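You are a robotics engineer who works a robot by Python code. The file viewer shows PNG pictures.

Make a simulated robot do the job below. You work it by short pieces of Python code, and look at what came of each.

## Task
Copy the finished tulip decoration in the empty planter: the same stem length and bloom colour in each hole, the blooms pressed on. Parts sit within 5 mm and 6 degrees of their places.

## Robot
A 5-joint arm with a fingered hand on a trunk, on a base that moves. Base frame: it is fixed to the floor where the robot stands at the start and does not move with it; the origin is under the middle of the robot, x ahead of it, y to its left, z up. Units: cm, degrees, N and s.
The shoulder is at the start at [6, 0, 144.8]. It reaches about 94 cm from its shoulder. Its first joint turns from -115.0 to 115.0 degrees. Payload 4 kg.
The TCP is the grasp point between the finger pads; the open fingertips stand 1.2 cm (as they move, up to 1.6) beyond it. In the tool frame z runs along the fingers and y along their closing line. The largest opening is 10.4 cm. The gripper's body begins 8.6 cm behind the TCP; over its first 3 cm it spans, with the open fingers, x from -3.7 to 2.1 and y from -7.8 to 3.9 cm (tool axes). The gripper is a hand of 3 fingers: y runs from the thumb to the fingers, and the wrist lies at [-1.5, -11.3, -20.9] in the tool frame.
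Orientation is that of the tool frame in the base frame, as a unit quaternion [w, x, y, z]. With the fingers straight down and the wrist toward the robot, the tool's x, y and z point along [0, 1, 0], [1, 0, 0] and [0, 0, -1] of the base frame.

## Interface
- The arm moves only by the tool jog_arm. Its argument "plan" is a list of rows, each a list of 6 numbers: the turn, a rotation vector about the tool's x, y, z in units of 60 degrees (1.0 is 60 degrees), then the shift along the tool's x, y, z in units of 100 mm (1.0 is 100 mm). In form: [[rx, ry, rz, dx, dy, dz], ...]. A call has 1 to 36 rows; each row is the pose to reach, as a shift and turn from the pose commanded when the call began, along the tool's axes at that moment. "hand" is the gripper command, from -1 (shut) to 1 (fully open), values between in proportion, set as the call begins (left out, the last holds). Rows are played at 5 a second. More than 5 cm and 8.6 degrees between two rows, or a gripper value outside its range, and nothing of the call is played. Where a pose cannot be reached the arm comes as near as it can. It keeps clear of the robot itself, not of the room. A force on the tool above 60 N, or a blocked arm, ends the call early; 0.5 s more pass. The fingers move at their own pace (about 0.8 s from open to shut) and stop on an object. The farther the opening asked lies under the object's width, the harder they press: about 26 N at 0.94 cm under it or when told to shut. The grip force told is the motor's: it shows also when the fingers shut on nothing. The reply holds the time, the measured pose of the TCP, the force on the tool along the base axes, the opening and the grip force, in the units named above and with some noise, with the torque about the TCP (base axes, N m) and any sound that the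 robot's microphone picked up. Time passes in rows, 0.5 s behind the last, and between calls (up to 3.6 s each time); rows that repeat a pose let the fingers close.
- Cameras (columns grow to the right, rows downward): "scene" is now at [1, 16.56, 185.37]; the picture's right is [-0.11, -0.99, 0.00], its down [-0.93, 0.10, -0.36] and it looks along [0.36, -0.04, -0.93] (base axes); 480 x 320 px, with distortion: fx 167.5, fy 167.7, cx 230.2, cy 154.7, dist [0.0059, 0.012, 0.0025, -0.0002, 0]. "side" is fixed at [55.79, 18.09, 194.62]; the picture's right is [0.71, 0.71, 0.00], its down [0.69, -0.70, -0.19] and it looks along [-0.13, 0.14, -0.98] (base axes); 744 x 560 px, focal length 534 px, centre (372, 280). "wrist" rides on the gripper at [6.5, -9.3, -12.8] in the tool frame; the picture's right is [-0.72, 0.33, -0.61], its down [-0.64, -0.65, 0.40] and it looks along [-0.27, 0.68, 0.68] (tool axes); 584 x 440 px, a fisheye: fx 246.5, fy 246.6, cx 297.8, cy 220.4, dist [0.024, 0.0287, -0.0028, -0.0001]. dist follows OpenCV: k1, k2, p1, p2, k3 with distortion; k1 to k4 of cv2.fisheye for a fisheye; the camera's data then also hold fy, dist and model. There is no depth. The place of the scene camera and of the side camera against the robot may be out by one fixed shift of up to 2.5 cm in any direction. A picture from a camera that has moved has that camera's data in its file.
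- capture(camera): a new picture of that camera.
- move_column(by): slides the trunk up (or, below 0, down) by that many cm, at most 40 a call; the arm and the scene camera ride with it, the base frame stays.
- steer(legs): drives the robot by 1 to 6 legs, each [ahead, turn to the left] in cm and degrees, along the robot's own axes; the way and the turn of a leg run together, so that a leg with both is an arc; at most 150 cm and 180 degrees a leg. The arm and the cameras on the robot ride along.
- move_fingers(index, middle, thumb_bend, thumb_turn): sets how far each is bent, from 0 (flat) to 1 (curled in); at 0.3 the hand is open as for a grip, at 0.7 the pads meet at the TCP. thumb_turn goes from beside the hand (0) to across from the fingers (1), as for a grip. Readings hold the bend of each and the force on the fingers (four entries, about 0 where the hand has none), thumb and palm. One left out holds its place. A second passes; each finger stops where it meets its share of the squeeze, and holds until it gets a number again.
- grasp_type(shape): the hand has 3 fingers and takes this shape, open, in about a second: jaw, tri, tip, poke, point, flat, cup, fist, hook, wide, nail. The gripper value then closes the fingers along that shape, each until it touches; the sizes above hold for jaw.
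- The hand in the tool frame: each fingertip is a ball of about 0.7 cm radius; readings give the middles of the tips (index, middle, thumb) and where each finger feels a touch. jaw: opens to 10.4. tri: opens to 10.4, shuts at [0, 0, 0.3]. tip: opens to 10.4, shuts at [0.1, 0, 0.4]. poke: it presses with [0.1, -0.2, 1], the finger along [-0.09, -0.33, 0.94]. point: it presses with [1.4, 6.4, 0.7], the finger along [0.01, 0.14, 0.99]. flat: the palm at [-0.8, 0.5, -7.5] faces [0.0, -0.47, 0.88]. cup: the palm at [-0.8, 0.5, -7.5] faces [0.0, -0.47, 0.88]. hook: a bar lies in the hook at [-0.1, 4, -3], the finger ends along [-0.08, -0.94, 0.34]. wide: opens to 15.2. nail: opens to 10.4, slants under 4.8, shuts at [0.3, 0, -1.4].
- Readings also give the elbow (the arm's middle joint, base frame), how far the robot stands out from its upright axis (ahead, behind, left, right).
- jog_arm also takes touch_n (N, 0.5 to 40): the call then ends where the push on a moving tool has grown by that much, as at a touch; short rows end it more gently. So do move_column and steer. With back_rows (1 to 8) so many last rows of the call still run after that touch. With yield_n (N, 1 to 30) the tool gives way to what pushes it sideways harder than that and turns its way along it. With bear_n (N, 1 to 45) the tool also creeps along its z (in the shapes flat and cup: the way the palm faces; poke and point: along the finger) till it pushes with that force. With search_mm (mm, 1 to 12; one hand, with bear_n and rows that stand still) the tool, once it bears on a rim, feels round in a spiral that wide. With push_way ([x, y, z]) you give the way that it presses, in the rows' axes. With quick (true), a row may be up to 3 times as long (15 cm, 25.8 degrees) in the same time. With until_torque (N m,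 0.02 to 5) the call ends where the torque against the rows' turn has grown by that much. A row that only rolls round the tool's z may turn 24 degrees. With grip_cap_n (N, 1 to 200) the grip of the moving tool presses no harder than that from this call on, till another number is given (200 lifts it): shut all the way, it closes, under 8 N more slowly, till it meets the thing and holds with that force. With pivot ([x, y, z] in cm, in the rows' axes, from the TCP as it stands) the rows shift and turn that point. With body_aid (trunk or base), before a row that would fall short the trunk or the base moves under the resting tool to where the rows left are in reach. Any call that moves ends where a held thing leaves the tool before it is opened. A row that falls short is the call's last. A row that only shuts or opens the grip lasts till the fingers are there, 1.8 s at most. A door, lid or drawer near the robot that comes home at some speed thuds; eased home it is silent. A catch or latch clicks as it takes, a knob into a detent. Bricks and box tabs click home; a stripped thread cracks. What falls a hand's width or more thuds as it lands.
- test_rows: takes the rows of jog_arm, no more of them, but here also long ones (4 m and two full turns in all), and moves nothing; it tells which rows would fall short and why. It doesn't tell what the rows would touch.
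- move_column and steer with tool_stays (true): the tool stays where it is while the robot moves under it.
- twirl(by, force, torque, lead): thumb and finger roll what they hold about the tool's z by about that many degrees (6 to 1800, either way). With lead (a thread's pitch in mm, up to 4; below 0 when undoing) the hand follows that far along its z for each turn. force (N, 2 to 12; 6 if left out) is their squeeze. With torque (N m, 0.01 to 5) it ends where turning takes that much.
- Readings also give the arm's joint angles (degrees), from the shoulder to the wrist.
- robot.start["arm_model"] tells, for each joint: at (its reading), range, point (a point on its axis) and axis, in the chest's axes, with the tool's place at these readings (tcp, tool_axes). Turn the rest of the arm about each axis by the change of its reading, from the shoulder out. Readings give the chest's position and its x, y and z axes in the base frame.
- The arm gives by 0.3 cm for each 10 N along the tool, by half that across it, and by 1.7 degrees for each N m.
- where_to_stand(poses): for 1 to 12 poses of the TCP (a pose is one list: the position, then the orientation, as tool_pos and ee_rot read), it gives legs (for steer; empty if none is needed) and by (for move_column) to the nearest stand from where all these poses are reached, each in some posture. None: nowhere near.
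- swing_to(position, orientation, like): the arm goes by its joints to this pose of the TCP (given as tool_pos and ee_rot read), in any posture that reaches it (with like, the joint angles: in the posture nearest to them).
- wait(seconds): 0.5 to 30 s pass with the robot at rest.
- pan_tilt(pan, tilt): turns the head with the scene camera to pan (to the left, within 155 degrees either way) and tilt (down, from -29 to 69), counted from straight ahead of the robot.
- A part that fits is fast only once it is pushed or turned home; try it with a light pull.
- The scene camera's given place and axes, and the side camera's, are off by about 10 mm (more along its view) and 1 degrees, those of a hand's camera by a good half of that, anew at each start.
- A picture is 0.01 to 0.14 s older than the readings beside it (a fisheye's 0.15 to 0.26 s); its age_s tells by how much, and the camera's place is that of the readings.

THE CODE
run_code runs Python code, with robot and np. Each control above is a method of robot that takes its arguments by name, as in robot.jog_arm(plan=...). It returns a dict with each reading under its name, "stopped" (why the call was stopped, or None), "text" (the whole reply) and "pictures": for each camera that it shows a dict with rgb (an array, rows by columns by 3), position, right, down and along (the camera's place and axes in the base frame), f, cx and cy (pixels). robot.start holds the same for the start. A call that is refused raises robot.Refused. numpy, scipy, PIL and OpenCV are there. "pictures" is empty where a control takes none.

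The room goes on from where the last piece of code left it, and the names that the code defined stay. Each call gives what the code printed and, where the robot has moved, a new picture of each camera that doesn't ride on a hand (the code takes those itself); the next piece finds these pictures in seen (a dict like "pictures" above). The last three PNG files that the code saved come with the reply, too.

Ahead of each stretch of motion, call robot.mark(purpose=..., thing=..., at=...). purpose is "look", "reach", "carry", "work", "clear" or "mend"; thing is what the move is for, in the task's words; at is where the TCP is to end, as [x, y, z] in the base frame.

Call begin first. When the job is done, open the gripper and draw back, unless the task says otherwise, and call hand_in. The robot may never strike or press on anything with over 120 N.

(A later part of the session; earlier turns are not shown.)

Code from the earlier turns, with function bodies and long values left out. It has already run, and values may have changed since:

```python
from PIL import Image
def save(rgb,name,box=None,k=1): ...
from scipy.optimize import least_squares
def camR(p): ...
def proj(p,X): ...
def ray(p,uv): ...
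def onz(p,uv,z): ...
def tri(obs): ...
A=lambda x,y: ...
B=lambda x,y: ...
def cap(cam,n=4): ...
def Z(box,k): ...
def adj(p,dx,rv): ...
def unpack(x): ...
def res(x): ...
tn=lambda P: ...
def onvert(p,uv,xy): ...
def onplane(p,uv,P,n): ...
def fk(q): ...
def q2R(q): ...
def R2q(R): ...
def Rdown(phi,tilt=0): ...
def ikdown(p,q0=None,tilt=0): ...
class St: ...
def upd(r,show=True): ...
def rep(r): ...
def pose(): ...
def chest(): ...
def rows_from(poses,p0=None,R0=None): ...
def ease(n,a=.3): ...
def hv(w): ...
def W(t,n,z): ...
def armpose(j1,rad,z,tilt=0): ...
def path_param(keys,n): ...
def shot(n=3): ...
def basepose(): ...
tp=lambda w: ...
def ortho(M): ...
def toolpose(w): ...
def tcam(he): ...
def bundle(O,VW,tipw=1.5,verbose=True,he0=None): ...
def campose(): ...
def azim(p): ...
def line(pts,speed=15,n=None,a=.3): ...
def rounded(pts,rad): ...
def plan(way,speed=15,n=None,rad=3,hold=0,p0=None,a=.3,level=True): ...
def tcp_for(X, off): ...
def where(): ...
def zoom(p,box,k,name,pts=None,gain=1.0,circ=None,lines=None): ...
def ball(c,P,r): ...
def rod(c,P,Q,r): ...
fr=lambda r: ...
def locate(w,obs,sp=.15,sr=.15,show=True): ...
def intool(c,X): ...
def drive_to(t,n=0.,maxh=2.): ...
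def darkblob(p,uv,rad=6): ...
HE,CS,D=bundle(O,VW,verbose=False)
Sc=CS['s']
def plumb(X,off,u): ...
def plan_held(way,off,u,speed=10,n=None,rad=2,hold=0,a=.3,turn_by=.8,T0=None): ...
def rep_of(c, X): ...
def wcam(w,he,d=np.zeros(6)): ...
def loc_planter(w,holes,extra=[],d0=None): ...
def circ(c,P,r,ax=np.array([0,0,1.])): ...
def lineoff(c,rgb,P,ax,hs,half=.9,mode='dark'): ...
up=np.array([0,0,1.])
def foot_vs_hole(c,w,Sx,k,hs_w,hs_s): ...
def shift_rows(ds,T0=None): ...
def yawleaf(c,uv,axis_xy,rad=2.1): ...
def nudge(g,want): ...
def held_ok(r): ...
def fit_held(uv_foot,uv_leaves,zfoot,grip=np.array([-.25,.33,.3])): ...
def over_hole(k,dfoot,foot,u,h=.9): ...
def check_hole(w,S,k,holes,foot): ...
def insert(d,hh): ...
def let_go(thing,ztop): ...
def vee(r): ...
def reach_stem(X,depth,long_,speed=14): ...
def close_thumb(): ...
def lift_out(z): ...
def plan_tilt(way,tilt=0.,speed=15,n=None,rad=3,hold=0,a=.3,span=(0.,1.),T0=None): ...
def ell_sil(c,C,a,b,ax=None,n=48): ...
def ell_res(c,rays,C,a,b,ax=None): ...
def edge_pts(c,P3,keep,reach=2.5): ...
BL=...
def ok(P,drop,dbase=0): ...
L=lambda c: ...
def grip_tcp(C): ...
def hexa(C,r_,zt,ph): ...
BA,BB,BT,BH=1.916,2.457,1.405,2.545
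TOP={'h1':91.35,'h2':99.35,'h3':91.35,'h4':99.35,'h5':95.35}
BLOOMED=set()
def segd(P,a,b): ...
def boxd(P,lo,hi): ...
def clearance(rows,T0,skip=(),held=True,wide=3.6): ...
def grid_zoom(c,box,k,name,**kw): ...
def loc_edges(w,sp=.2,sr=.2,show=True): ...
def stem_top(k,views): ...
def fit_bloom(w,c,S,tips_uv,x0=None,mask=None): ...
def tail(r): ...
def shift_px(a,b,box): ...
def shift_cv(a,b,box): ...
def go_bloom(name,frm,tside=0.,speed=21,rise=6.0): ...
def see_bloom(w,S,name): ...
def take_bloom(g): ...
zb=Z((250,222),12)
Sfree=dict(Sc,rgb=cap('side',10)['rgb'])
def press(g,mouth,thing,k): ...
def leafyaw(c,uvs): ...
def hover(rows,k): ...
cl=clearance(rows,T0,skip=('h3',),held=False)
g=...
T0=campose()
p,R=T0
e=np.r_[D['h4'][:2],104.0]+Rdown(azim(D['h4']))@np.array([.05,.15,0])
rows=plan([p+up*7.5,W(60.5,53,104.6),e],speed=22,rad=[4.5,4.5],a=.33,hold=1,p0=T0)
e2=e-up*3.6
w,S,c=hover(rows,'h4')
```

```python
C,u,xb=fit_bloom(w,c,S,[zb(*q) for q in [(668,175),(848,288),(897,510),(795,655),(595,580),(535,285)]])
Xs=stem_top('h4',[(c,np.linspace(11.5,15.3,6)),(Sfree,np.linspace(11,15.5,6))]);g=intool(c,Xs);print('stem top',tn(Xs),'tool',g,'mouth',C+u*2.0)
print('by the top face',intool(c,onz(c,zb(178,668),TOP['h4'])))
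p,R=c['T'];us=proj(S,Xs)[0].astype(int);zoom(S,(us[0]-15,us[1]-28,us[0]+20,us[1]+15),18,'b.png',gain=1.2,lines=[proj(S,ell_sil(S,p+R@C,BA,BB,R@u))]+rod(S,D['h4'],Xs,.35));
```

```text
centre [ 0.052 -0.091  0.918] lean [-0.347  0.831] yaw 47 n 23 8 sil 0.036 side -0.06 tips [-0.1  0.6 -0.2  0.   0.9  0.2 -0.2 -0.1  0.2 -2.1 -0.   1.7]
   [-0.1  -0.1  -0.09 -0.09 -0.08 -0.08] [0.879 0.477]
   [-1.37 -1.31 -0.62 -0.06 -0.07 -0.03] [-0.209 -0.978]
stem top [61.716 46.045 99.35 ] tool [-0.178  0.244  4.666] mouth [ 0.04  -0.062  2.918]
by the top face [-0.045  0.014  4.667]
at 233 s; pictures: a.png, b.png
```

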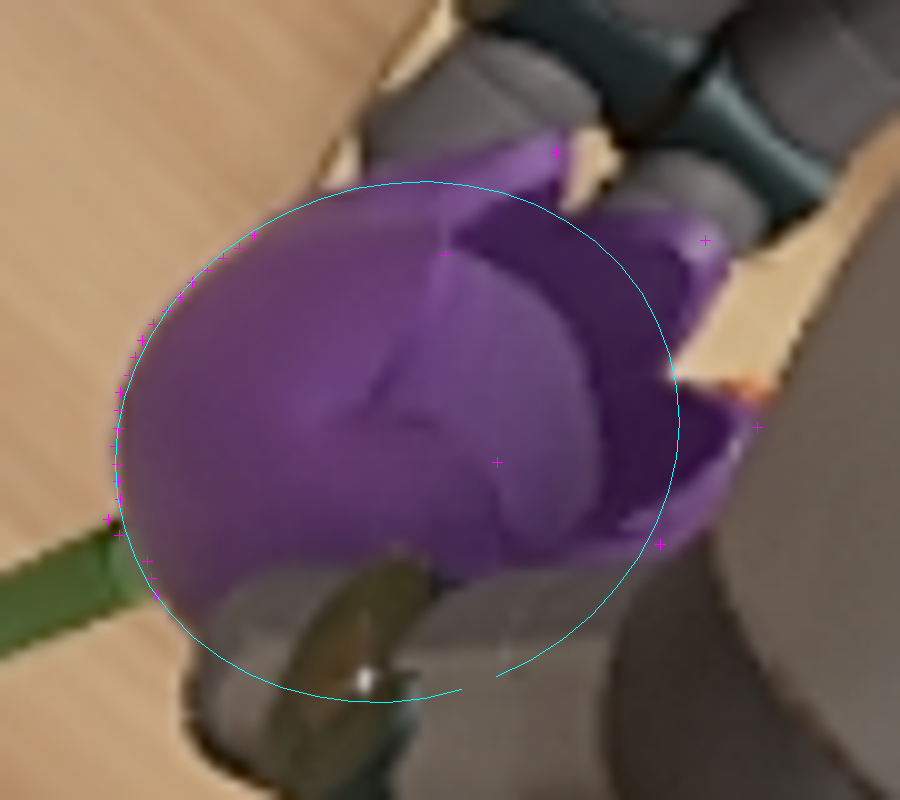

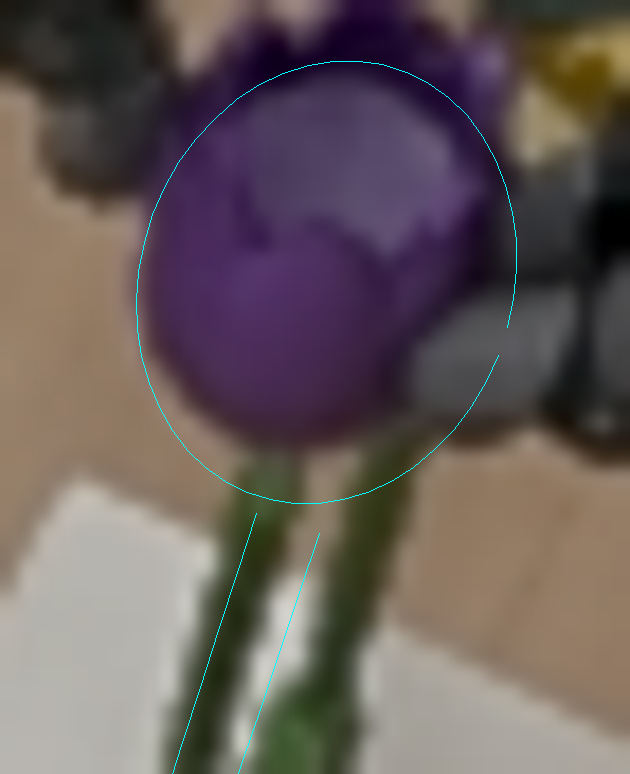

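```python
r,w=press(np.array([-.03,-.03,4.67]),np.array([.04,-.09,2.88]),'purple bloom','h4')
c=loc_edges(w);p,R=c['T'];print(tn(p+R@(C-u*.08)-D['h4']))
```

```text
t=236.5 stopped: stopped in row 13: the force on the tool changed by as much as was asked; the commanded pose now lies on the row's line, as far along as the tool got | tcp [ 26.22  72.59 100.85] tn [ 62.022  45.936 100.85 ] az 4.21 z [-0.003 -0.001 -1.   ] | F [-0.3, -0.4, 2.6] M [-0.04, 0.01, 0.01] | w 2.91 15.5
{'shape': 'tri', 'bend': [0.6, 0.61, 0.56, 1.0], 'finger forces': [7.1, 8.6, 0.0, 0.1, 15.6, 0.0], 'fingertips': [[0.84, 1.93, 0.42], [-0.92, 1.89, 0.36], [0.11, -2.46, 0.31]], 'touch': [[0.75, 1.59, 0.42], [-0.68, 1.59, 0.35], [0.08, -1.89, 0.36]]}
["heard: snap\nstopped in row 13: the force on the tool changed by as much as was asked; the commanded pose now lies on the row's line, as far along as the tool got"]
cam tcp [ 62.032  46.101 100.81 ] az 4.28 (ideal 4.34) tilt t,n [-0.029 -0.195]
down on the stem by 1.404486509143033
edges 128 shift [-0.24  -0.245 -0.062] rot [ 0.168 -0.067 -0.028] res px 0.13
[-0.208  0.136 16.983]
at 237 s; pictures: scene, side, a.png
```

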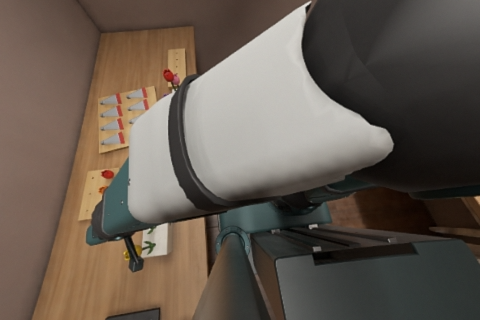

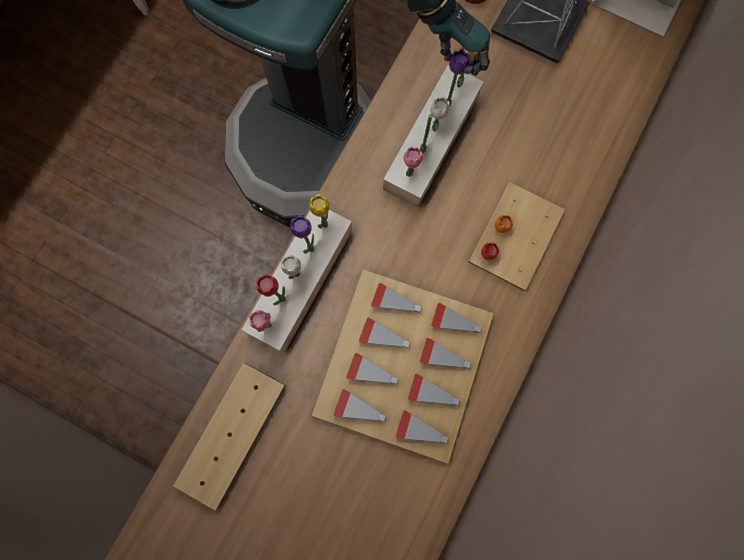

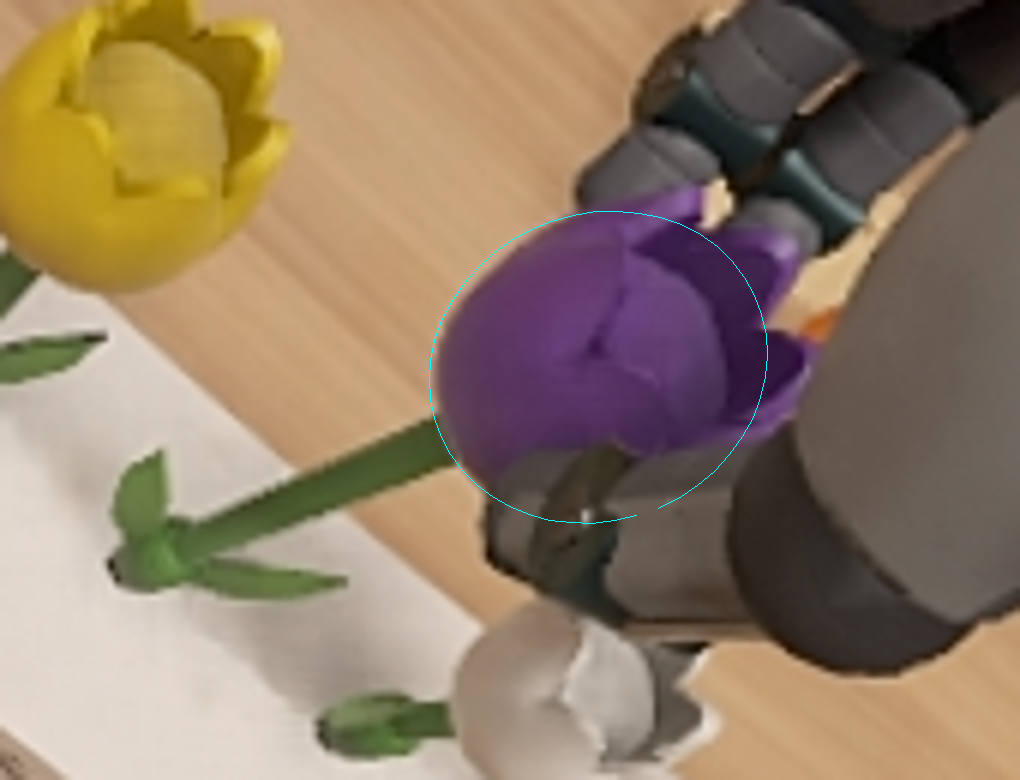

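```python
BLOOMED.add('h4')
rows=go_bloom('red','h4',tside=2.0,speed=22)
T0=campose();cl=clearance(rows,T0,skip=('h4',),held=False)
e=np.r_[BL['red'][:2],79.88];print('at the grip',clearance(rows_from([(e,Rdown(azim(e)))],*T0),T0))
if min(v[0] for v in cl.values())>=1.9:
    robot.mark(purpose='reach',thing='red bloom',at=[float(v) for v in e])
    r=upd(robot.jog_arm(plan=rows,hand=hv(5.9)));fr(r);print(tail(r),r['joint angles'],r['elbow'])
    w=shot();S=dict(Sc,rgb=cap('side',6)['rgb']);where()
    g=see_bloom(w,S,'red')
    zoom(S,(400,25,500,185),6,'b.png',gain=1.2,lines=[proj(S,ell_sil(S,np.r_[D[k][:2],TOP[k]+.65],BA,BB)) for k in BLOOMED]);
```

```text
19 {'h1': (9.6, 'fing'), 'h2': (7.6, 'fing'), 'h3': (6.0, 'fing'), 'h4': (6.7, 'body'), 'h5': (3.1, 'fing')} every row is in reach
start [[0.0, 0.0, 0.0], [0.0, 0.0, 0.2], [0.0, 0.0, 1.1], [0.0, 0.0, 2.9], [-0.1, 0.3, 5.4], [-1.2, 3.6, 5.7], [-2.9, 7.2, 5.0], [-5.5, 10.0, 3.0]]
at the grip {'h1': (7.5, 'arm'), 'h2': (7.0, 'arm'), 'h3': (13.6, 'arm'), 'h4': (14.3, 'arm'), 'h5': (21.4, 'arm')}
t=241.3 stopped: None | tcp [54.93 56.1  84.36] tn [37.991 68.711 84.36 ] az -16.99 z [ 0.     0.003 -1.   ] | F [-1.1, 0.4, 0.0] M [0.01, -0.03, 0.0] | w 5.82 0.0
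{'shape': 'tri', 'bend': [0.48, 0.47, 0.48, 0.99], 'finger forces': [0.0, 0.0, 0.1, 0.0, 0.0, 0.1], 'fingertips': [[0.9, 3.64, 0.47], [-0.9, 3.73, 0.38], [0.06, -3.83, 0.31]]}
[] [-73.4, 59.6, 0.0, 73.0, 0.0, 10.3, 0.2] [14.94, 54.57, 126.73]
cam tcp [38.104 68.744 84.246] az -16.98 (ideal -16.62) tilt t,n [0.188 0.123]
red [38.057 68.82  79.135] in tool [-0.042  0.081  5.111] 27 sil 0.030
at 241 s; pictures: scene, side, a.png, b.png
```

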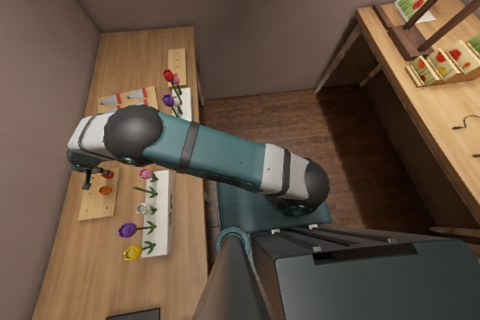

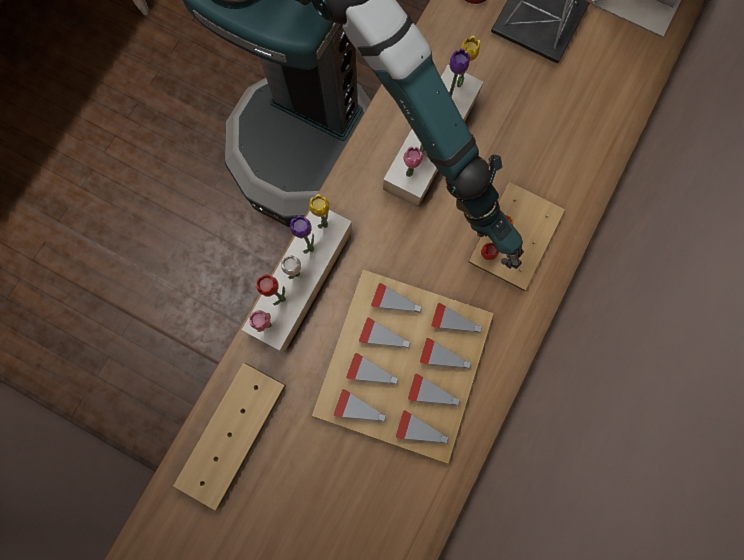

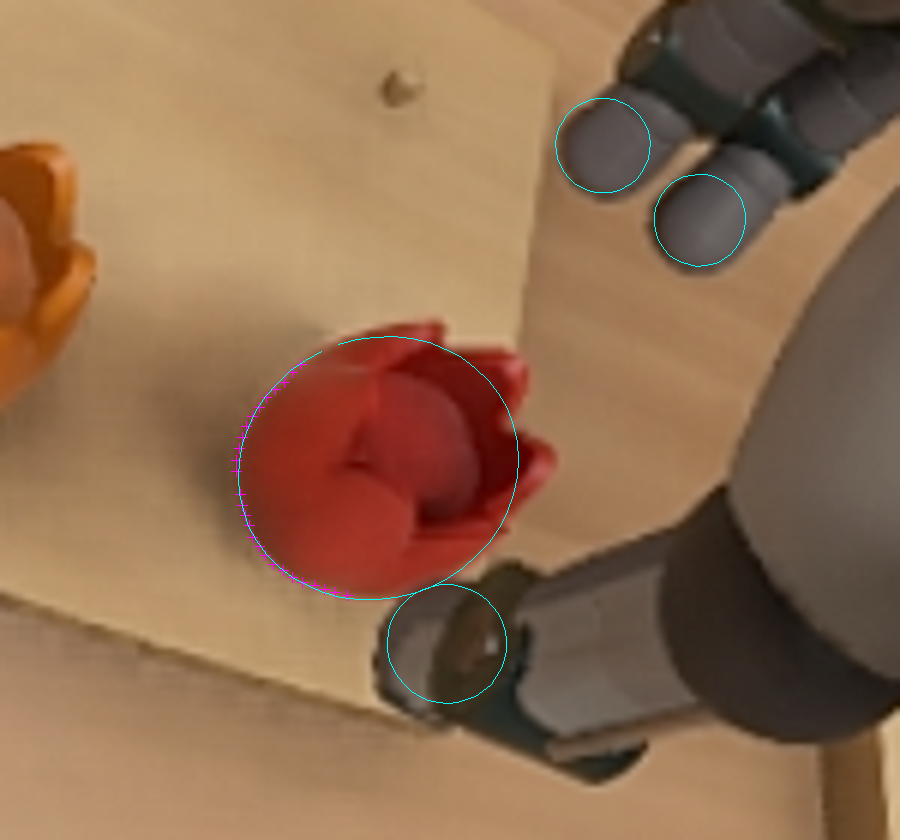

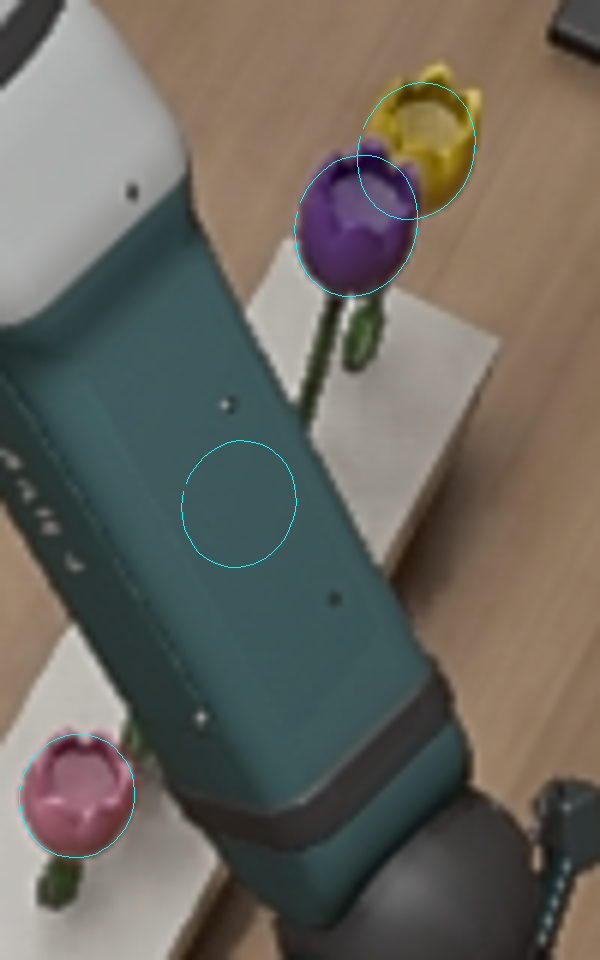

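```python
r=take_bloom(g-np.array([.0,.06,0]))
T0=campose();p,R=T0;e=np.r_[D['h2'][:2],104.0]+Rdown(azim(D['h2']))@np.array([.05,.15,0])
rows=plan([p+up*7.5,W(48.3,53.5,104.4),e],speed=21,rad=[4.5,4.5],a=.33,hold=1,p0=T0)
cl=clearance(rows,T0);print(len(rows),cl,robot.test_rows(plan=rows)['text'].split('\n')[0])
e2=e-up*3.6;print(clearance(rows_from([(e2,Rdown(azim(e2)))],p,R),T0,skip=('h2',)))
if r['finger forces'][4]>8 and min(v[0] for k,v in cl.items() if k!='h2')>=2 and cl['h2'][0]>=1.3:
    robot.mark(purpose='carry',thing='red bloom',at=[float(v) for v in np.r_[D['h2'][:2],100.7]])
    w,S,c=hover(rows,'h2');grid_zoom(w,(250,222,340,302),12,'a.png',gain=1.4)
```

```text
t=242.5 stopped: None | tcp [55.04 56.09 80.11] tn [37.95  68.814 80.11 ] az -16.34 z [ 0.004 -0.004 -1.   ] | F [0.7, -0.2, -0.8] M [0.03, -0.03, 0.02] | w 5.82 0.1
t=244.4 stopped: None | tcp [55.02 56.09 80.14] tn [37.956 68.794 80.14 ] az -16.34 z [ 0.004 -0.004 -1.   ] | F [-0.2, -1.1, 0.1] M [0.0, -0.02, -0.01] | w 2.78 15.9
{'mean force': [0.09, 0.13, 0.04], 'shape': 'tri', 'bend': [0.59, 0.6, 0.57, 1.0], 'finger forces': [6.6, 7.5, 0.0, 0.0, 14.3, 0.0], 'fingertips': [[0.91, 2.0, 0.44], [-0.85, 1.99, 0.42], [-0.01, -2.39, 0.21]], 'touch': [[0.66, 1.61, 0.45], [-0.72, 1.58, 0.55], [-0.01, -1.9, 0.34]]}
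[]
cam tcp [38.005 68.804 80.004] az -16.37 (ideal -16.68) tilt t,n [-0.341  0.094]
15 {'h1': (7.6, 'fing'), 'h2': (1.7, 'bloom'), 'h3': (7.9, 'bloom'), 'h4': (8.2, 'fing'), 'h5': (15.0, 'fing')} every row is in reach
{'h1': (5.0, 'bloom'), 'h2': (9.6, 'body'), 'h3': (5.0, 'bloom'), 'h4': (7.7, 'fing'), 'h5': (14.1, 'fing')}
t=247.6 stopped: None | tcp [ 29.38  60.96 103.98] tn [ 49.974  45.628 103.98 ] az -10.59 z [ 0.    -0.003 -1.   ] | F [-0.2, 0.0, -0.4] M [-0.03, 0.0, 0.04] | w 2.78 15.7
{'shape': 'tri', 'bend': [0.6, 0.6, 0.57, 1.0], 'finger forces': [7.0, 7.7, 0.1, 0.0, 14.6, 0.1], 'fingertips': [[0.91, 2.0, 0.44], [-0.85, 1.99, 0.42], [-0.01, -2.39, 0.21]], 'touch': [[0.67, 1.7, 0.42], [-0.72, 1.57, 0.44], [0.13, -1.92, 0.24]]}
[]
cam tcp [ 50.071  45.833 104.05 ] az -10.67 (ideal -10.51) tilt t,n [-0.096 -0.097]
edges 123 shift [-0.237  0.018 -0.103] rot [ 0.009 -0.134 -0.012] res px 0.16
at 248 s; pictures: scene, side, c.png, a.png
```

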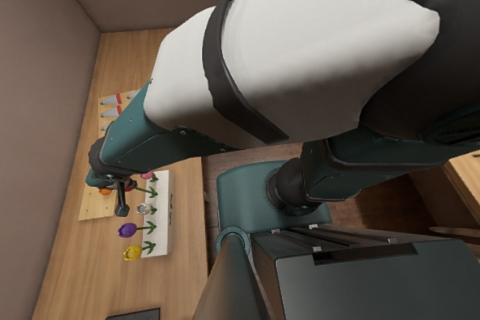

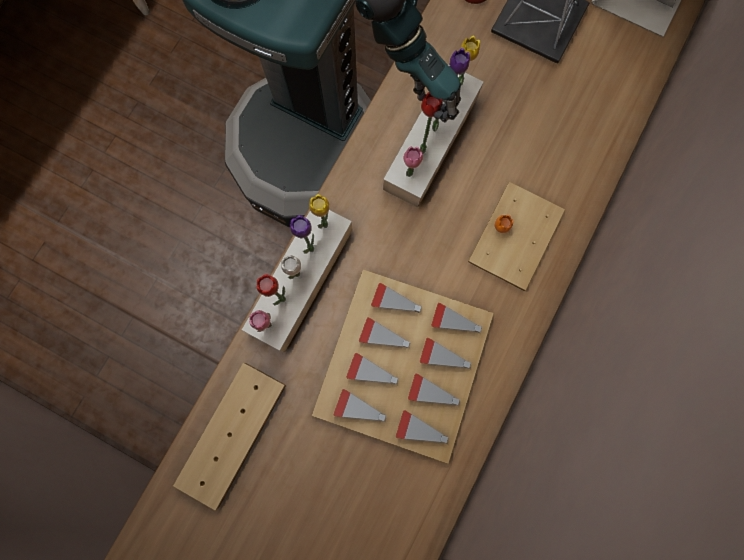

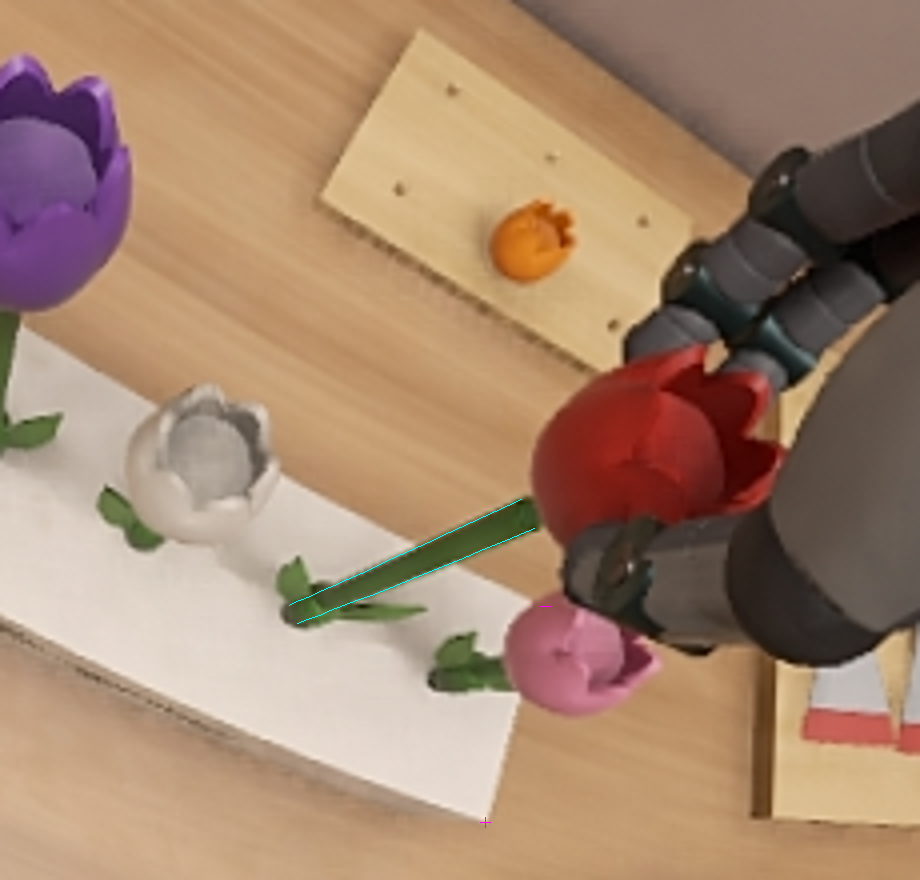

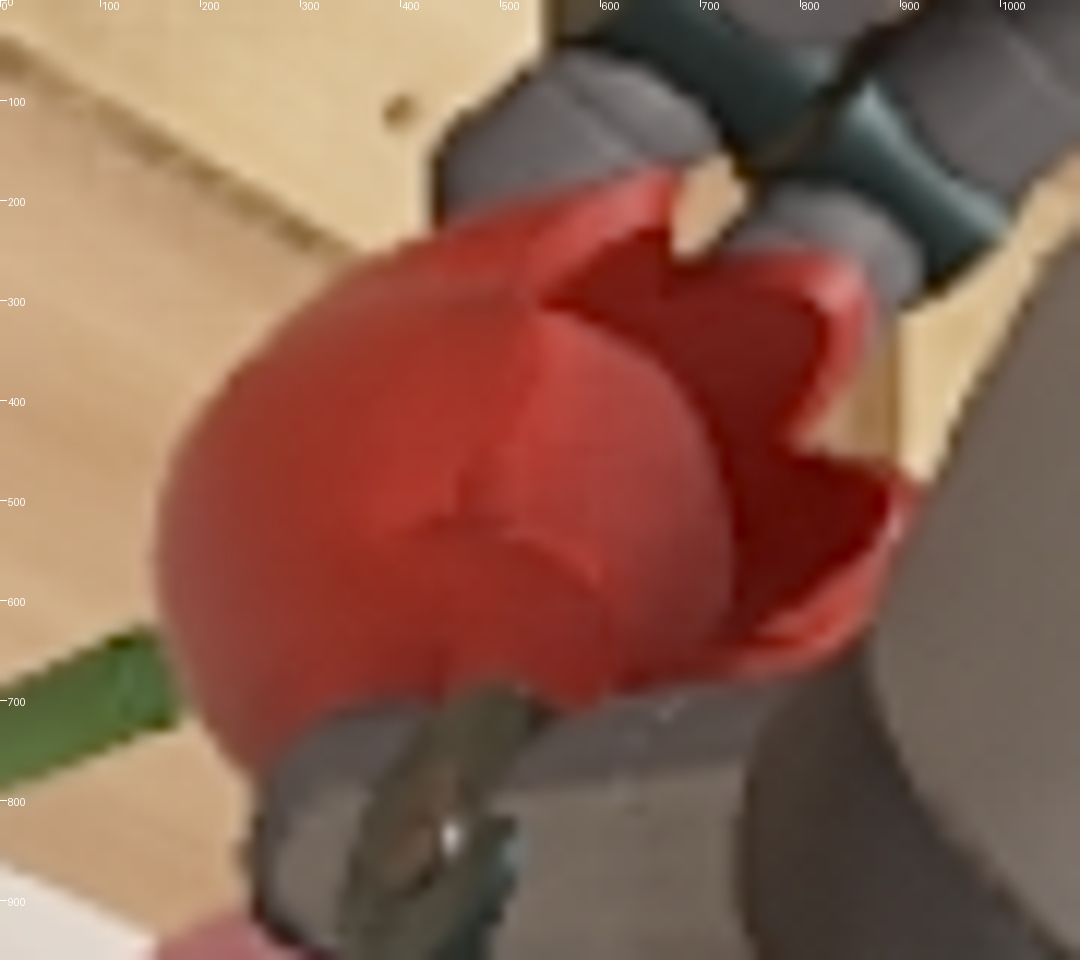

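```python
C,u,xb=fit_bloom(w,c,S,[zb(*q) for q in [(662,185),(845,285),(905,500),(805,660),(607,590),(538,305)]])
Xs=stem_top('h2',[(c,np.linspace(11.5,15.3,6)),(Sfree,np.linspace(11,15.5,6))]);g=intool(c,Xs);print('stem top',tn(Xs),'tool',g,'mouth',C+u*2.0)
print('by the top face',intool(c,onz(c,zb(170,672),TOP['h2'])))
p,R=c['T'];us=proj(S,Xs)[0].astype(int);zoom(S,(us[0]-15,us[1]-28,us[0]+20,us[1]+15),18,'b.png',gain=1.2,lines=[proj(S,ell_sil(S,p+R@C,BA,BB,R@u))]+rod(S,D['h2'],Xs,.35));
```

```text
centre [-0.    -0.29   0.696] lean [-3.172  0.502] yaw 46 n 22 13 sil 0.023 side -0.05 tips [-0.1  0.1  0.5 -0.1  1.8  0.7  0.7 -0.1 -0.1 -1.7 -0.7  1.3]
   [-0.07 -0.07 -0.03 -0.03 -0.04 -0.04] [0.719 0.695]
   [-0.08 -0.38 -0.54 -0.53 -0.39 -0.05] [-0.258 -0.966]
stem top [49.455 46.188 99.35 ] tool [-0.3    0.398  4.599] mouth [-0.111 -0.273  2.693]
by the top face [ 0.022 -0.093  4.597]
at 248 s; pictures: a.png, b.png
```

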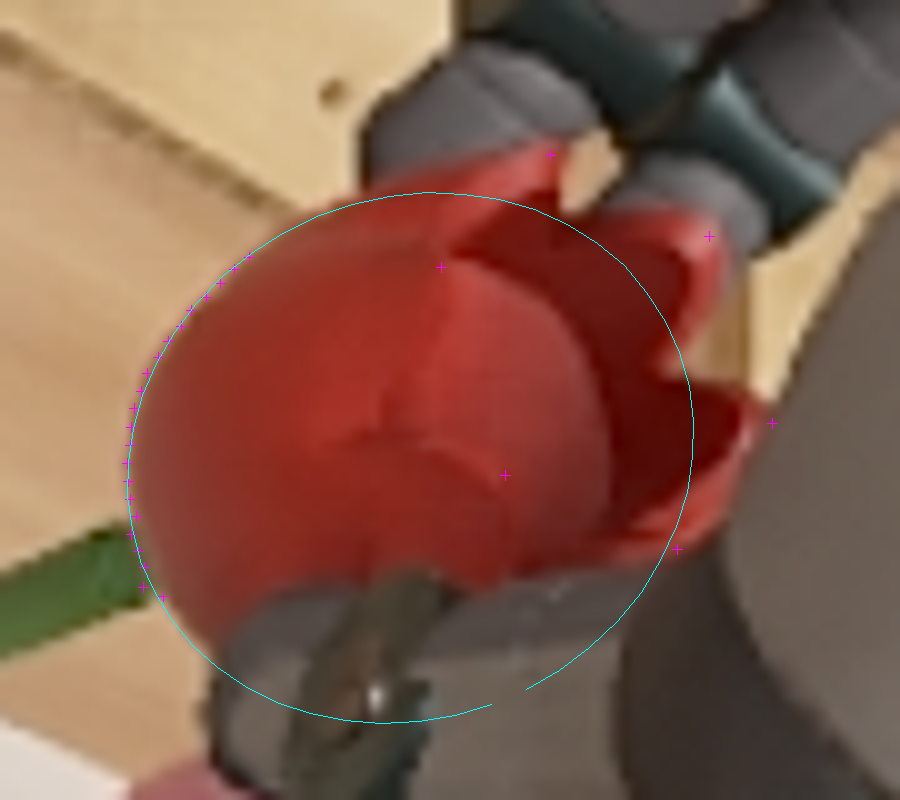

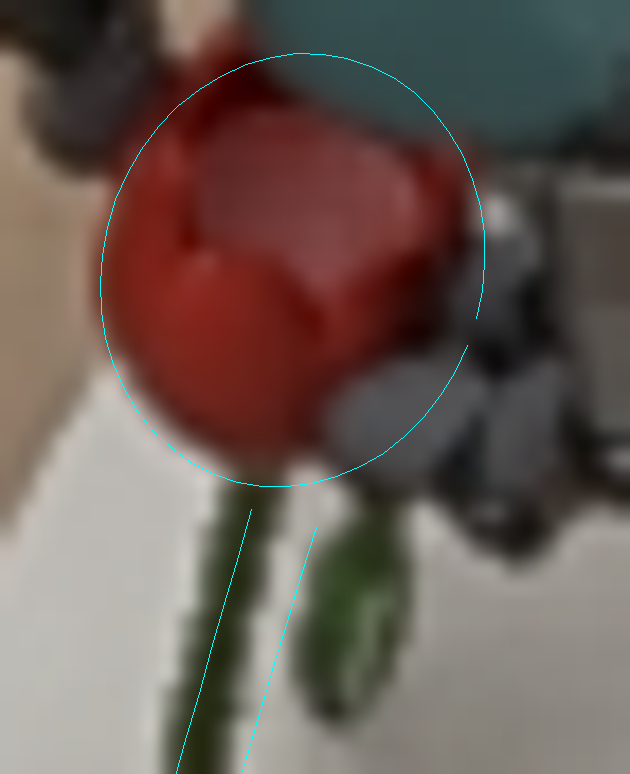

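```python
r,w=press(np.array([.09,-.25,4.62]),np.array([-.09,-.24,2.74]),'red bloom','h2')
c=loc_edges(w);p,R=c['T'];print(tn(p+R@(C-u*.08)-D['h2']))
```

```text
t=250.7 stopped: stopped in row 13: the force on the tool changed by as much as was asked; the commanded pose now lies on the row's line, as far along as the tool got | tcp [ 29.5   61.12 100.86] tn [ 50.093  45.789 100.86 ] az -10.59 z [ 0.001  0.001 -1.   ] | F [0.1, 0.8, 2.4] M [0.02, 0.03, -0.01] | w 2.79 15.8
{'shape': 'tri', 'bend': [0.6, 0.6, 0.57, 1.0], 'finger forces': [8.2, 7.7, 0.0, 0.0, 15.5, 0.0], 'fingertips': [[0.91, 2.0, 0.44], [-0.85, 1.99, 0.42], [-0.01, -2.39, 0.21]], 'touch': [[0.71, 1.58, 0.42], [-0.69, 1.68, 0.37], [-0.01, -1.94, 0.34]]}
["heard: snap\nstopped in row 13: the force on the tool changed by as much as was asked; the commanded pose now lies on the row's line, as far along as the tool got"]
cam tcp [ 50.053  45.901 100.633] az -10.54 (ideal -10.52) tilt t,n [0.02  0.115]
down on the stem by 1.5372766959902533
edges 125 shift [-0.042 -0.082  0.087] rot [ 0.15  -0.085 -0.055] res px 0.15
[ 0.02  -0.093 17.184]
at 251 s; pictures: scene, side, a.png
```

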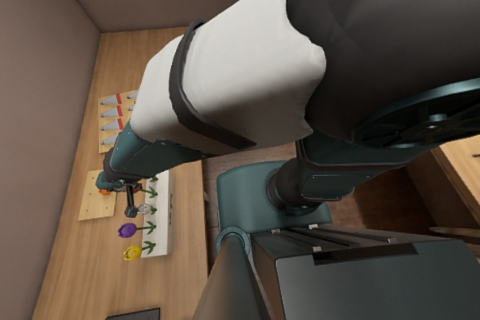

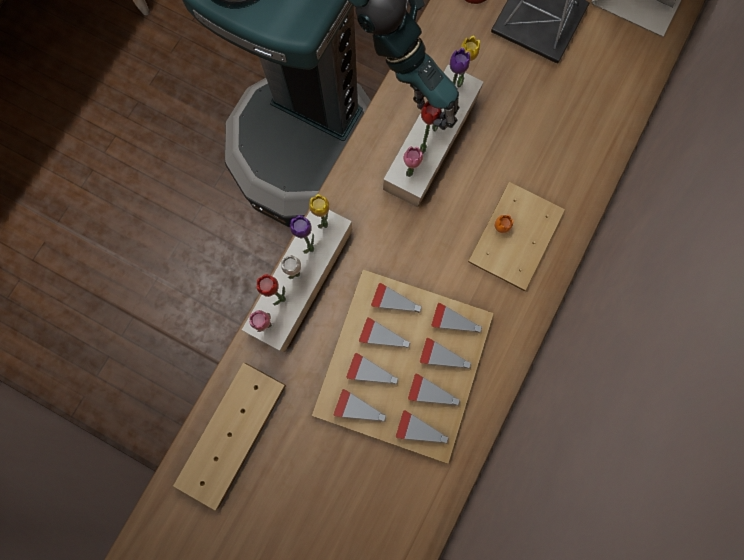

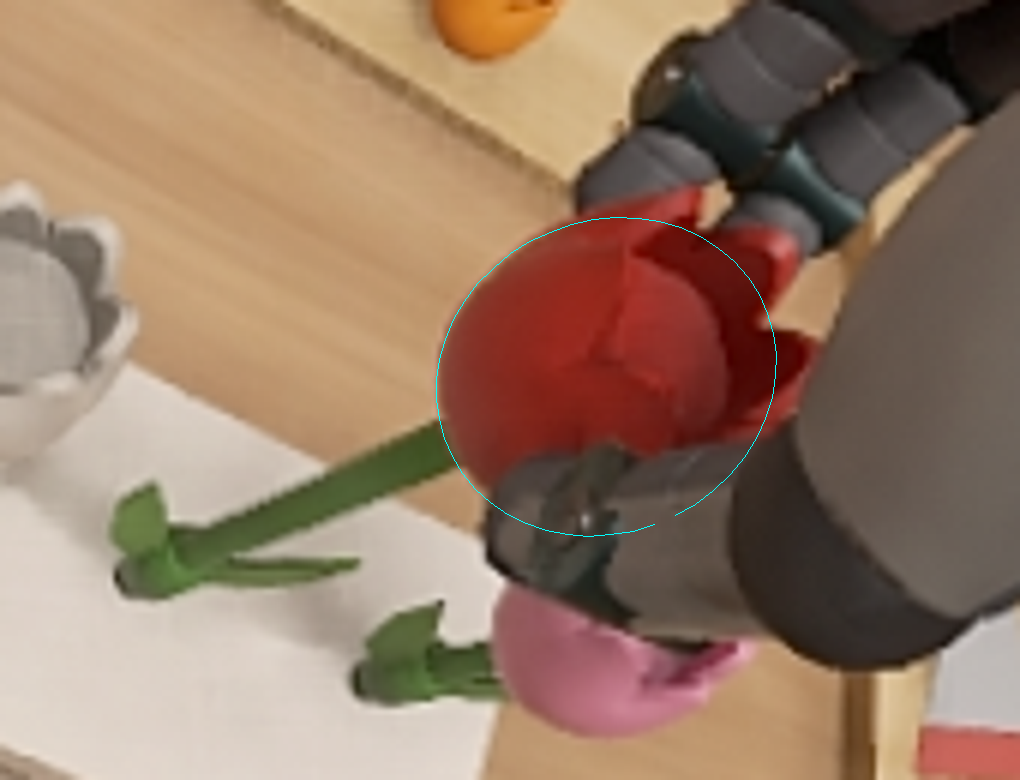

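```python
BLOOMED.add('h2')
T0=campose();p,R=T0;e=W(51,37.5,114)
rows=[[0.]*6]+plan([p+up*8,e],speed=16,rad=[3],a=.35,hold=1,p0=T0)
txt=robot.test_rows(plan=rows)['text'].split('\n')[0];print(len(rows),clearance(rows,T0,skip=('h2',),held=False,wide=6),txt)
print([np.round(tn(R@np.array(x[3:])*10),1).tolist() for x in rows])
if txt.startswith('every'):
    robot.mark(purpose='clear',thing='red bloom',at=[float(v) for v in e])
    r=upd(robot.jog_arm(plan=rows,hand=1));fr(r);print(tail(r))
    w=shot(5);S=dict(Sc,rgb=cap('side',10)['rgb']);where();c=loc_edges(w)
    Image.fromarray(w['rgb']).resize((1168,880),Image.BICUBIC).save('a.png')
    zoom(S,(225,20,500,360),3,'b.png',gain=1.25)
```

```text
11 {'h1': (5.8, 'fing'), 'h2': (6.5, 'body'), 'h3': (5.8, 'fing'), 'h4': (7.7, 'fing'), 'h5': (14.1, 'fing')} would fall short: row 10, 11 (row 10: joint 2 at its end (1 is at the shoulder); short by 0.6 cm and 0.0 degrees; the last pose is in reach with the trunk moved by 5.0 cm; with body_aid the robot looks for a place from which the rows are in reach)
[[0.0, 0.0, 0.0], [-0.0, 0.0, 0.4], [-0.0, 0.0, 1.8], [-0.0, 0.0, 4.3], [0.0, -0.4, 7.2], [0.3, -2.3, 9.5], [0.5, -4.8, 11.1], [0.8, -6.9, 12.4], [0.9, -8.1, 13.2], [0.9, -8.4, 13.4], [0.9, -8.4, 13.4]]
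at 251 s; pictures: scene, side
```

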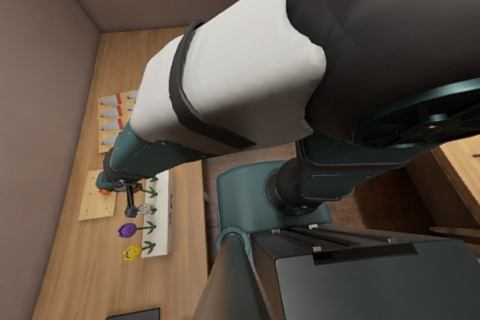

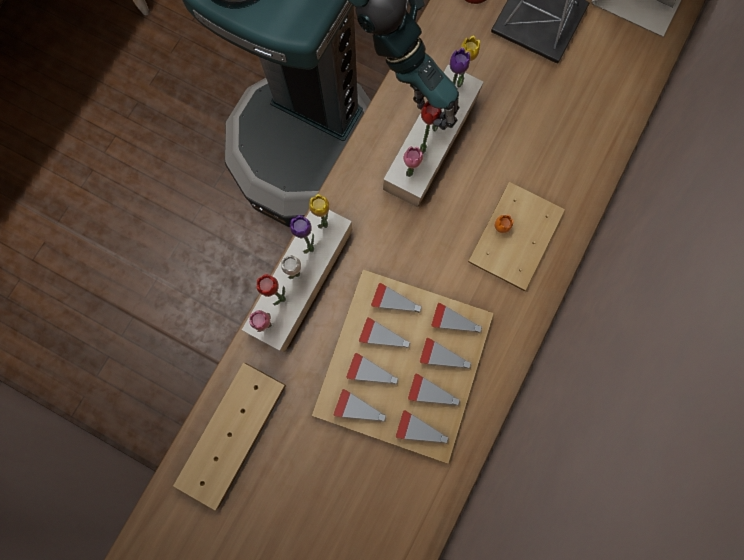

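```python
T0=campose();p,R=T0
for e in (W(50,41,116),W(50,42.5,116),W(50,44,116)):
    rows=[[0.]*6]+plan([p+up*8,e],speed=16,rad=[3],a=.35,hold=1,p0=T0)
    e_=e+W(0,-1,0);txt=robot.test_rows(plan=rows+rows_from([(e_,Rdown(azim(e_)))],p,R))['text'].split('\n')[0];print(tn(e),txt[:90])
    if txt.startswith('every'): break
print(clearance(rows,T0,skip=('h2',),held=False,wide=6))
if txt.startswith('every'):
    robot.mark(purpose='clear',thing='red bloom',at=[float(v) for v in e])
    r=upd(robot.jog_arm(plan=rows,hand=1));fr(r);print(tail(r),r['joint angles'])
    w=shot(5);S=dict(Sc,rgb=cap('side',10)['rgb']);where();c=loc_edges(w)
    Image.fromarray(w['rgb']).resize((1168,880),Image.BICUBIC).save('a.png')
    zoom(S,(225,20,500,360),3,'b.png',gain=1.25)
```

```text
[ 50.  41. 116.] every row is in reach
{'h1': (5.8, 'fing'), 'h2': (6.5, 'body'), 'h3': (5.8, 'fing'), 'h4': (7.7, 'fing'), 'h5': (14.1, 'fing')}
t=258.1 stopped: None | tcp [ 24.9   59.6  116.19] tn [ 49.956  40.946 116.19 ] az -11.64 z [ 0.    -0.003 -1.   ] | F [-0.1, 0.3, 0.9] M [-0.04, -0.02, 0.01] | w 9.69 0.1
{'shape': 'tri', 'bend': [0.33, 0.3, 0.35, 0.98], 'finger forces': [0.0, 0.0, 0.0, 0.0, 0.0, 0.0], 'fingertips': [[0.82, 5.41, 0.43], [-0.93, 5.88, 0.47], [0.06, -5.93, 0.14]]}
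[] [-78.3, -13.6, 0.0, 124.7, 0.0, 32.0, -0.3]
cam tcp [ 49.948  40.986 116.097] az -11.81 (ideal -11.89) tilt t,n [-0.08  -0.035]
edges 118 shift [-0.023 -0.137 -0.111] rot [-0.033  0.051  0.049] res px 0.11
at 268 s; pictures: scene, side, a.png, b.png
```

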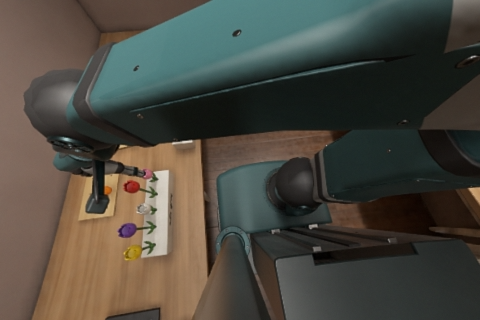

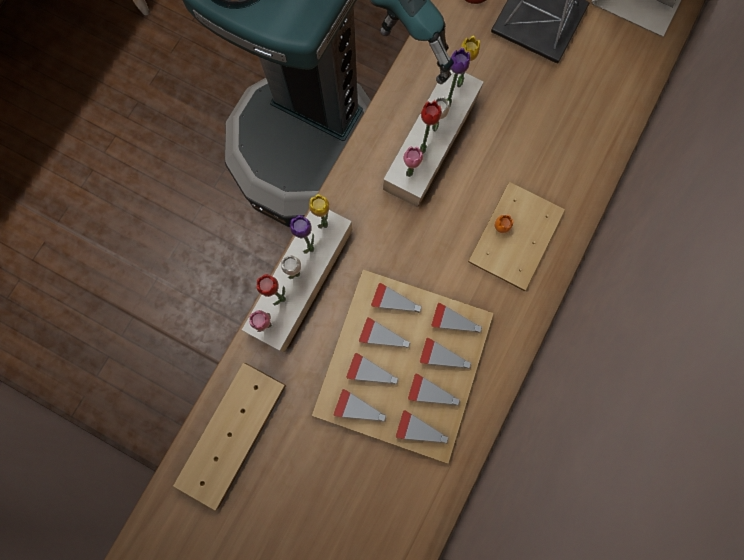

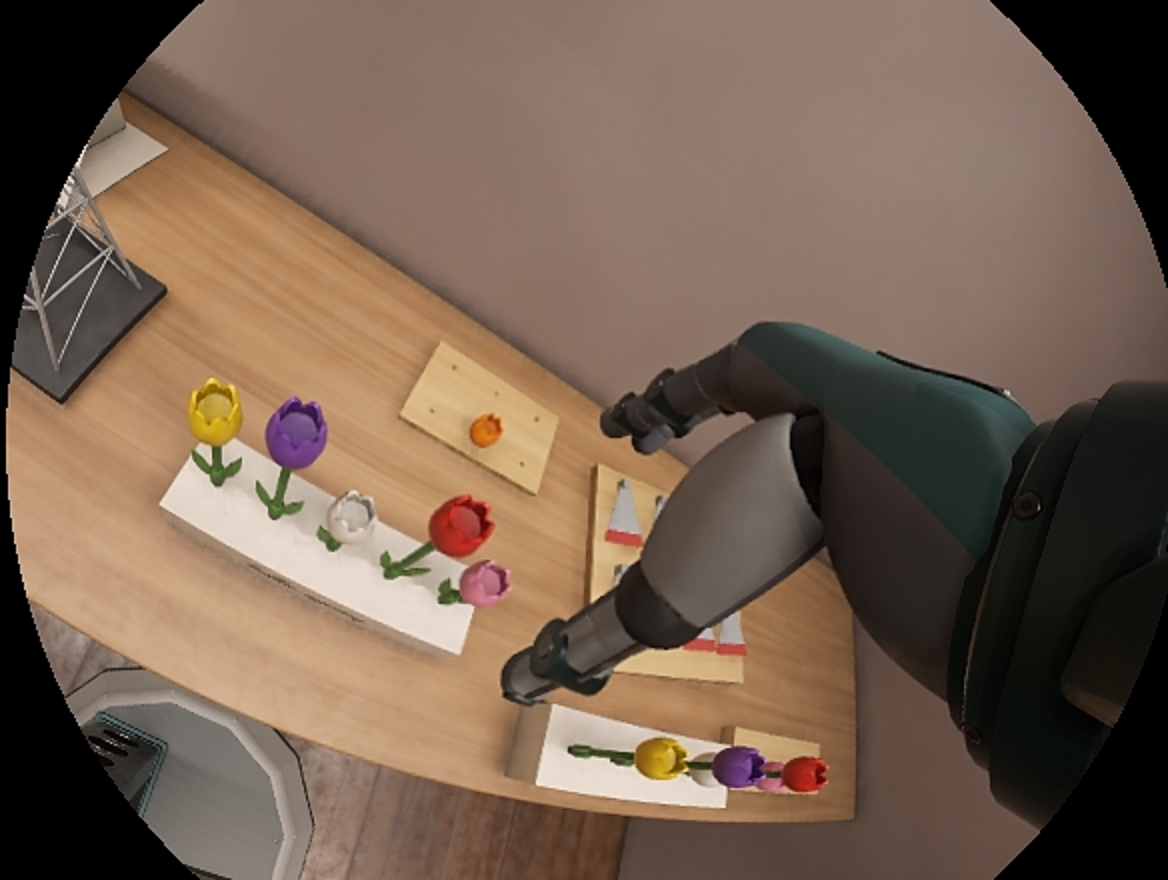

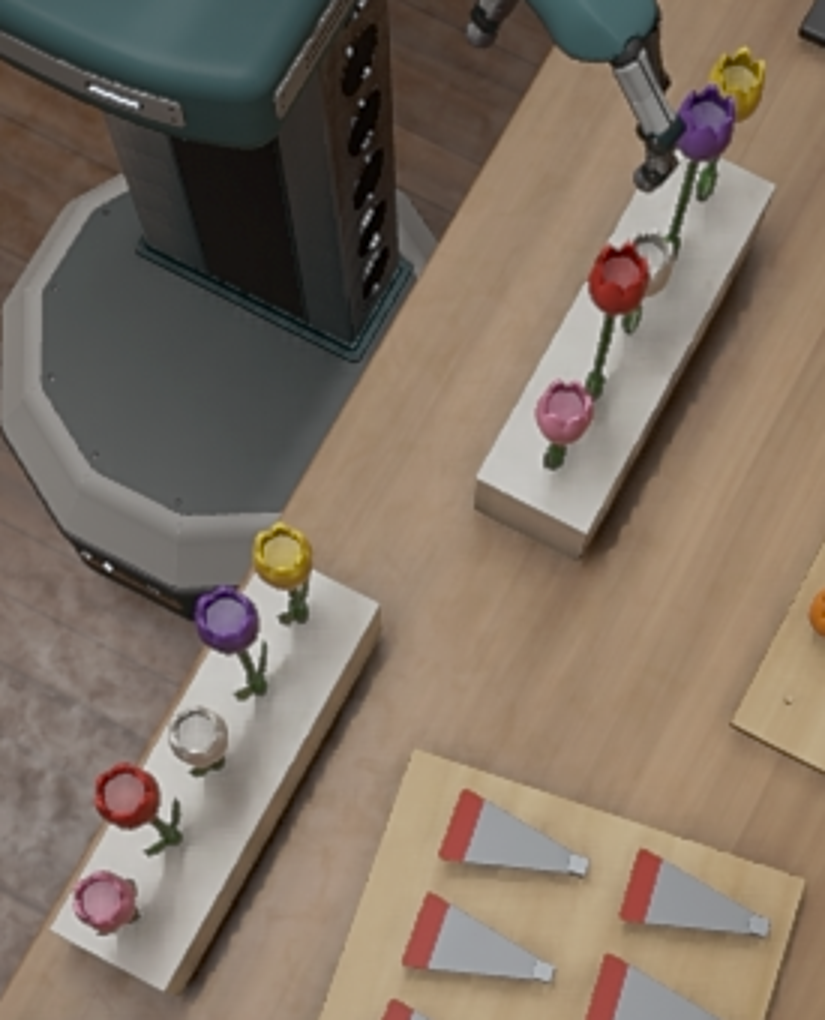

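```python
def fit_top(views,x0,others):
    x=np.array(x0,float)
    for it in range(4):
        E=[]
        for c_ in views:
            P3=ell_sil(c_,x,BA,BB,n=64);keep=(P3[:,2]<x[2]+.6)&(P3[:,2]>x[2]-1.7)
            for o_ in others:   # leave out what a nearer bloom hides
                if np.linalg.norm(o_-c_['position'])<np.linalg.norm(x-c_['position']):
                    rr=(P3-c_['position']);rr/=np.linalg.norm(rr,axis=1)[:,None];keep&=ell_res(c_,rr,o_+up*.4,BA,BB+.4)>.45
            uv=edge_pts(c_,P3,keep,reach=2 if it==0 else 1.3)
            if len(uv)>3: E.append((c_,np.array([ray(c_,q) for q in uv])))
        f=lambda y:np.r_[np.concatenate([ell_res(c_,R_,y[:3],BA+y[3+j],BB+y[3+j])/.08 for j,(c_,R_) in enumerate(E)]),y[3:]/.06]
        o=least_squares(f,np.r_[x,np.zeros(len(E))],loss='soft_l1');x=o.x[:3]
    return x,[len(e[1]) for e in E]
ks=['h1','h2','h3','h4','h5'];cols=['pink','red','white','purple','yellow']
X0=[np.r_[D[k][:2],TOP[k]+.65] for k in ks];off=(D['mFL']+D['mBL']+D['mFR']+D['mBR']-D['pFL']-D['pBL']-D['pFR']-D['pBR'])/4
M0=[x+off for x in X0];FX=[];FM=[]
for i,k in enumerate(ks):
    x,n1=fit_top([c,S],X0[i],X0[:i]+X0[i+1:]);m,n2=fit_top([c,S],M0[i],M0[:i]+M0[i+1:]);FX.append(x);FM.append(m)
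    print(cols[i],'copy, from hole',np.round(tn(x-D[k]),2),n1,'| model',np.round(tn(m-off-D[k]),2),n2)
zoom(c,(70,175,275,335),6,'a.png',lines=[proj(c,ell_sil(c,x,BA,BB)) for x in X0])
zoom(S,(225,20,500,360),3,'b.png',gain=1.25,lines=[proj(S,ell_sil(S,x,BA,BB)) for x in X0+M0],pts=proj(S,[D[k] for k in('pFR','pBR','pBL','mFR','mBR','mBL')]))
Sn=cap('scene',6);zoom(Sn,(70,120,210,275),6,'c.png',gain=1.2);
```

```text
pink copy, from hole [-0.03  0.04  9.06] [35, 41] | model [-0.05 -0.11  7.81] [6, 50]
red copy, from hole [-0.04  0.02 17.11] [38, 40] | model [-0.   -0.04 17.18] [22, 46]
white copy, from hole [ 0.01 -0.02  9.32] [28, 14] | model [ 0.01 -0.02  9.21] [20, 45]
purple copy, from hole [-0.05  0.03 17.17] [38, 32] | model [ 0.04 -0.07 17.2 ] [24, 44]
yellow copy, from hole [-0.03  0.05 13.19] [39, 15] | model [ 0.07 -0.03 13.15] [28, 40]
at 273 s; pictures: a.png, b.png, c.png
```

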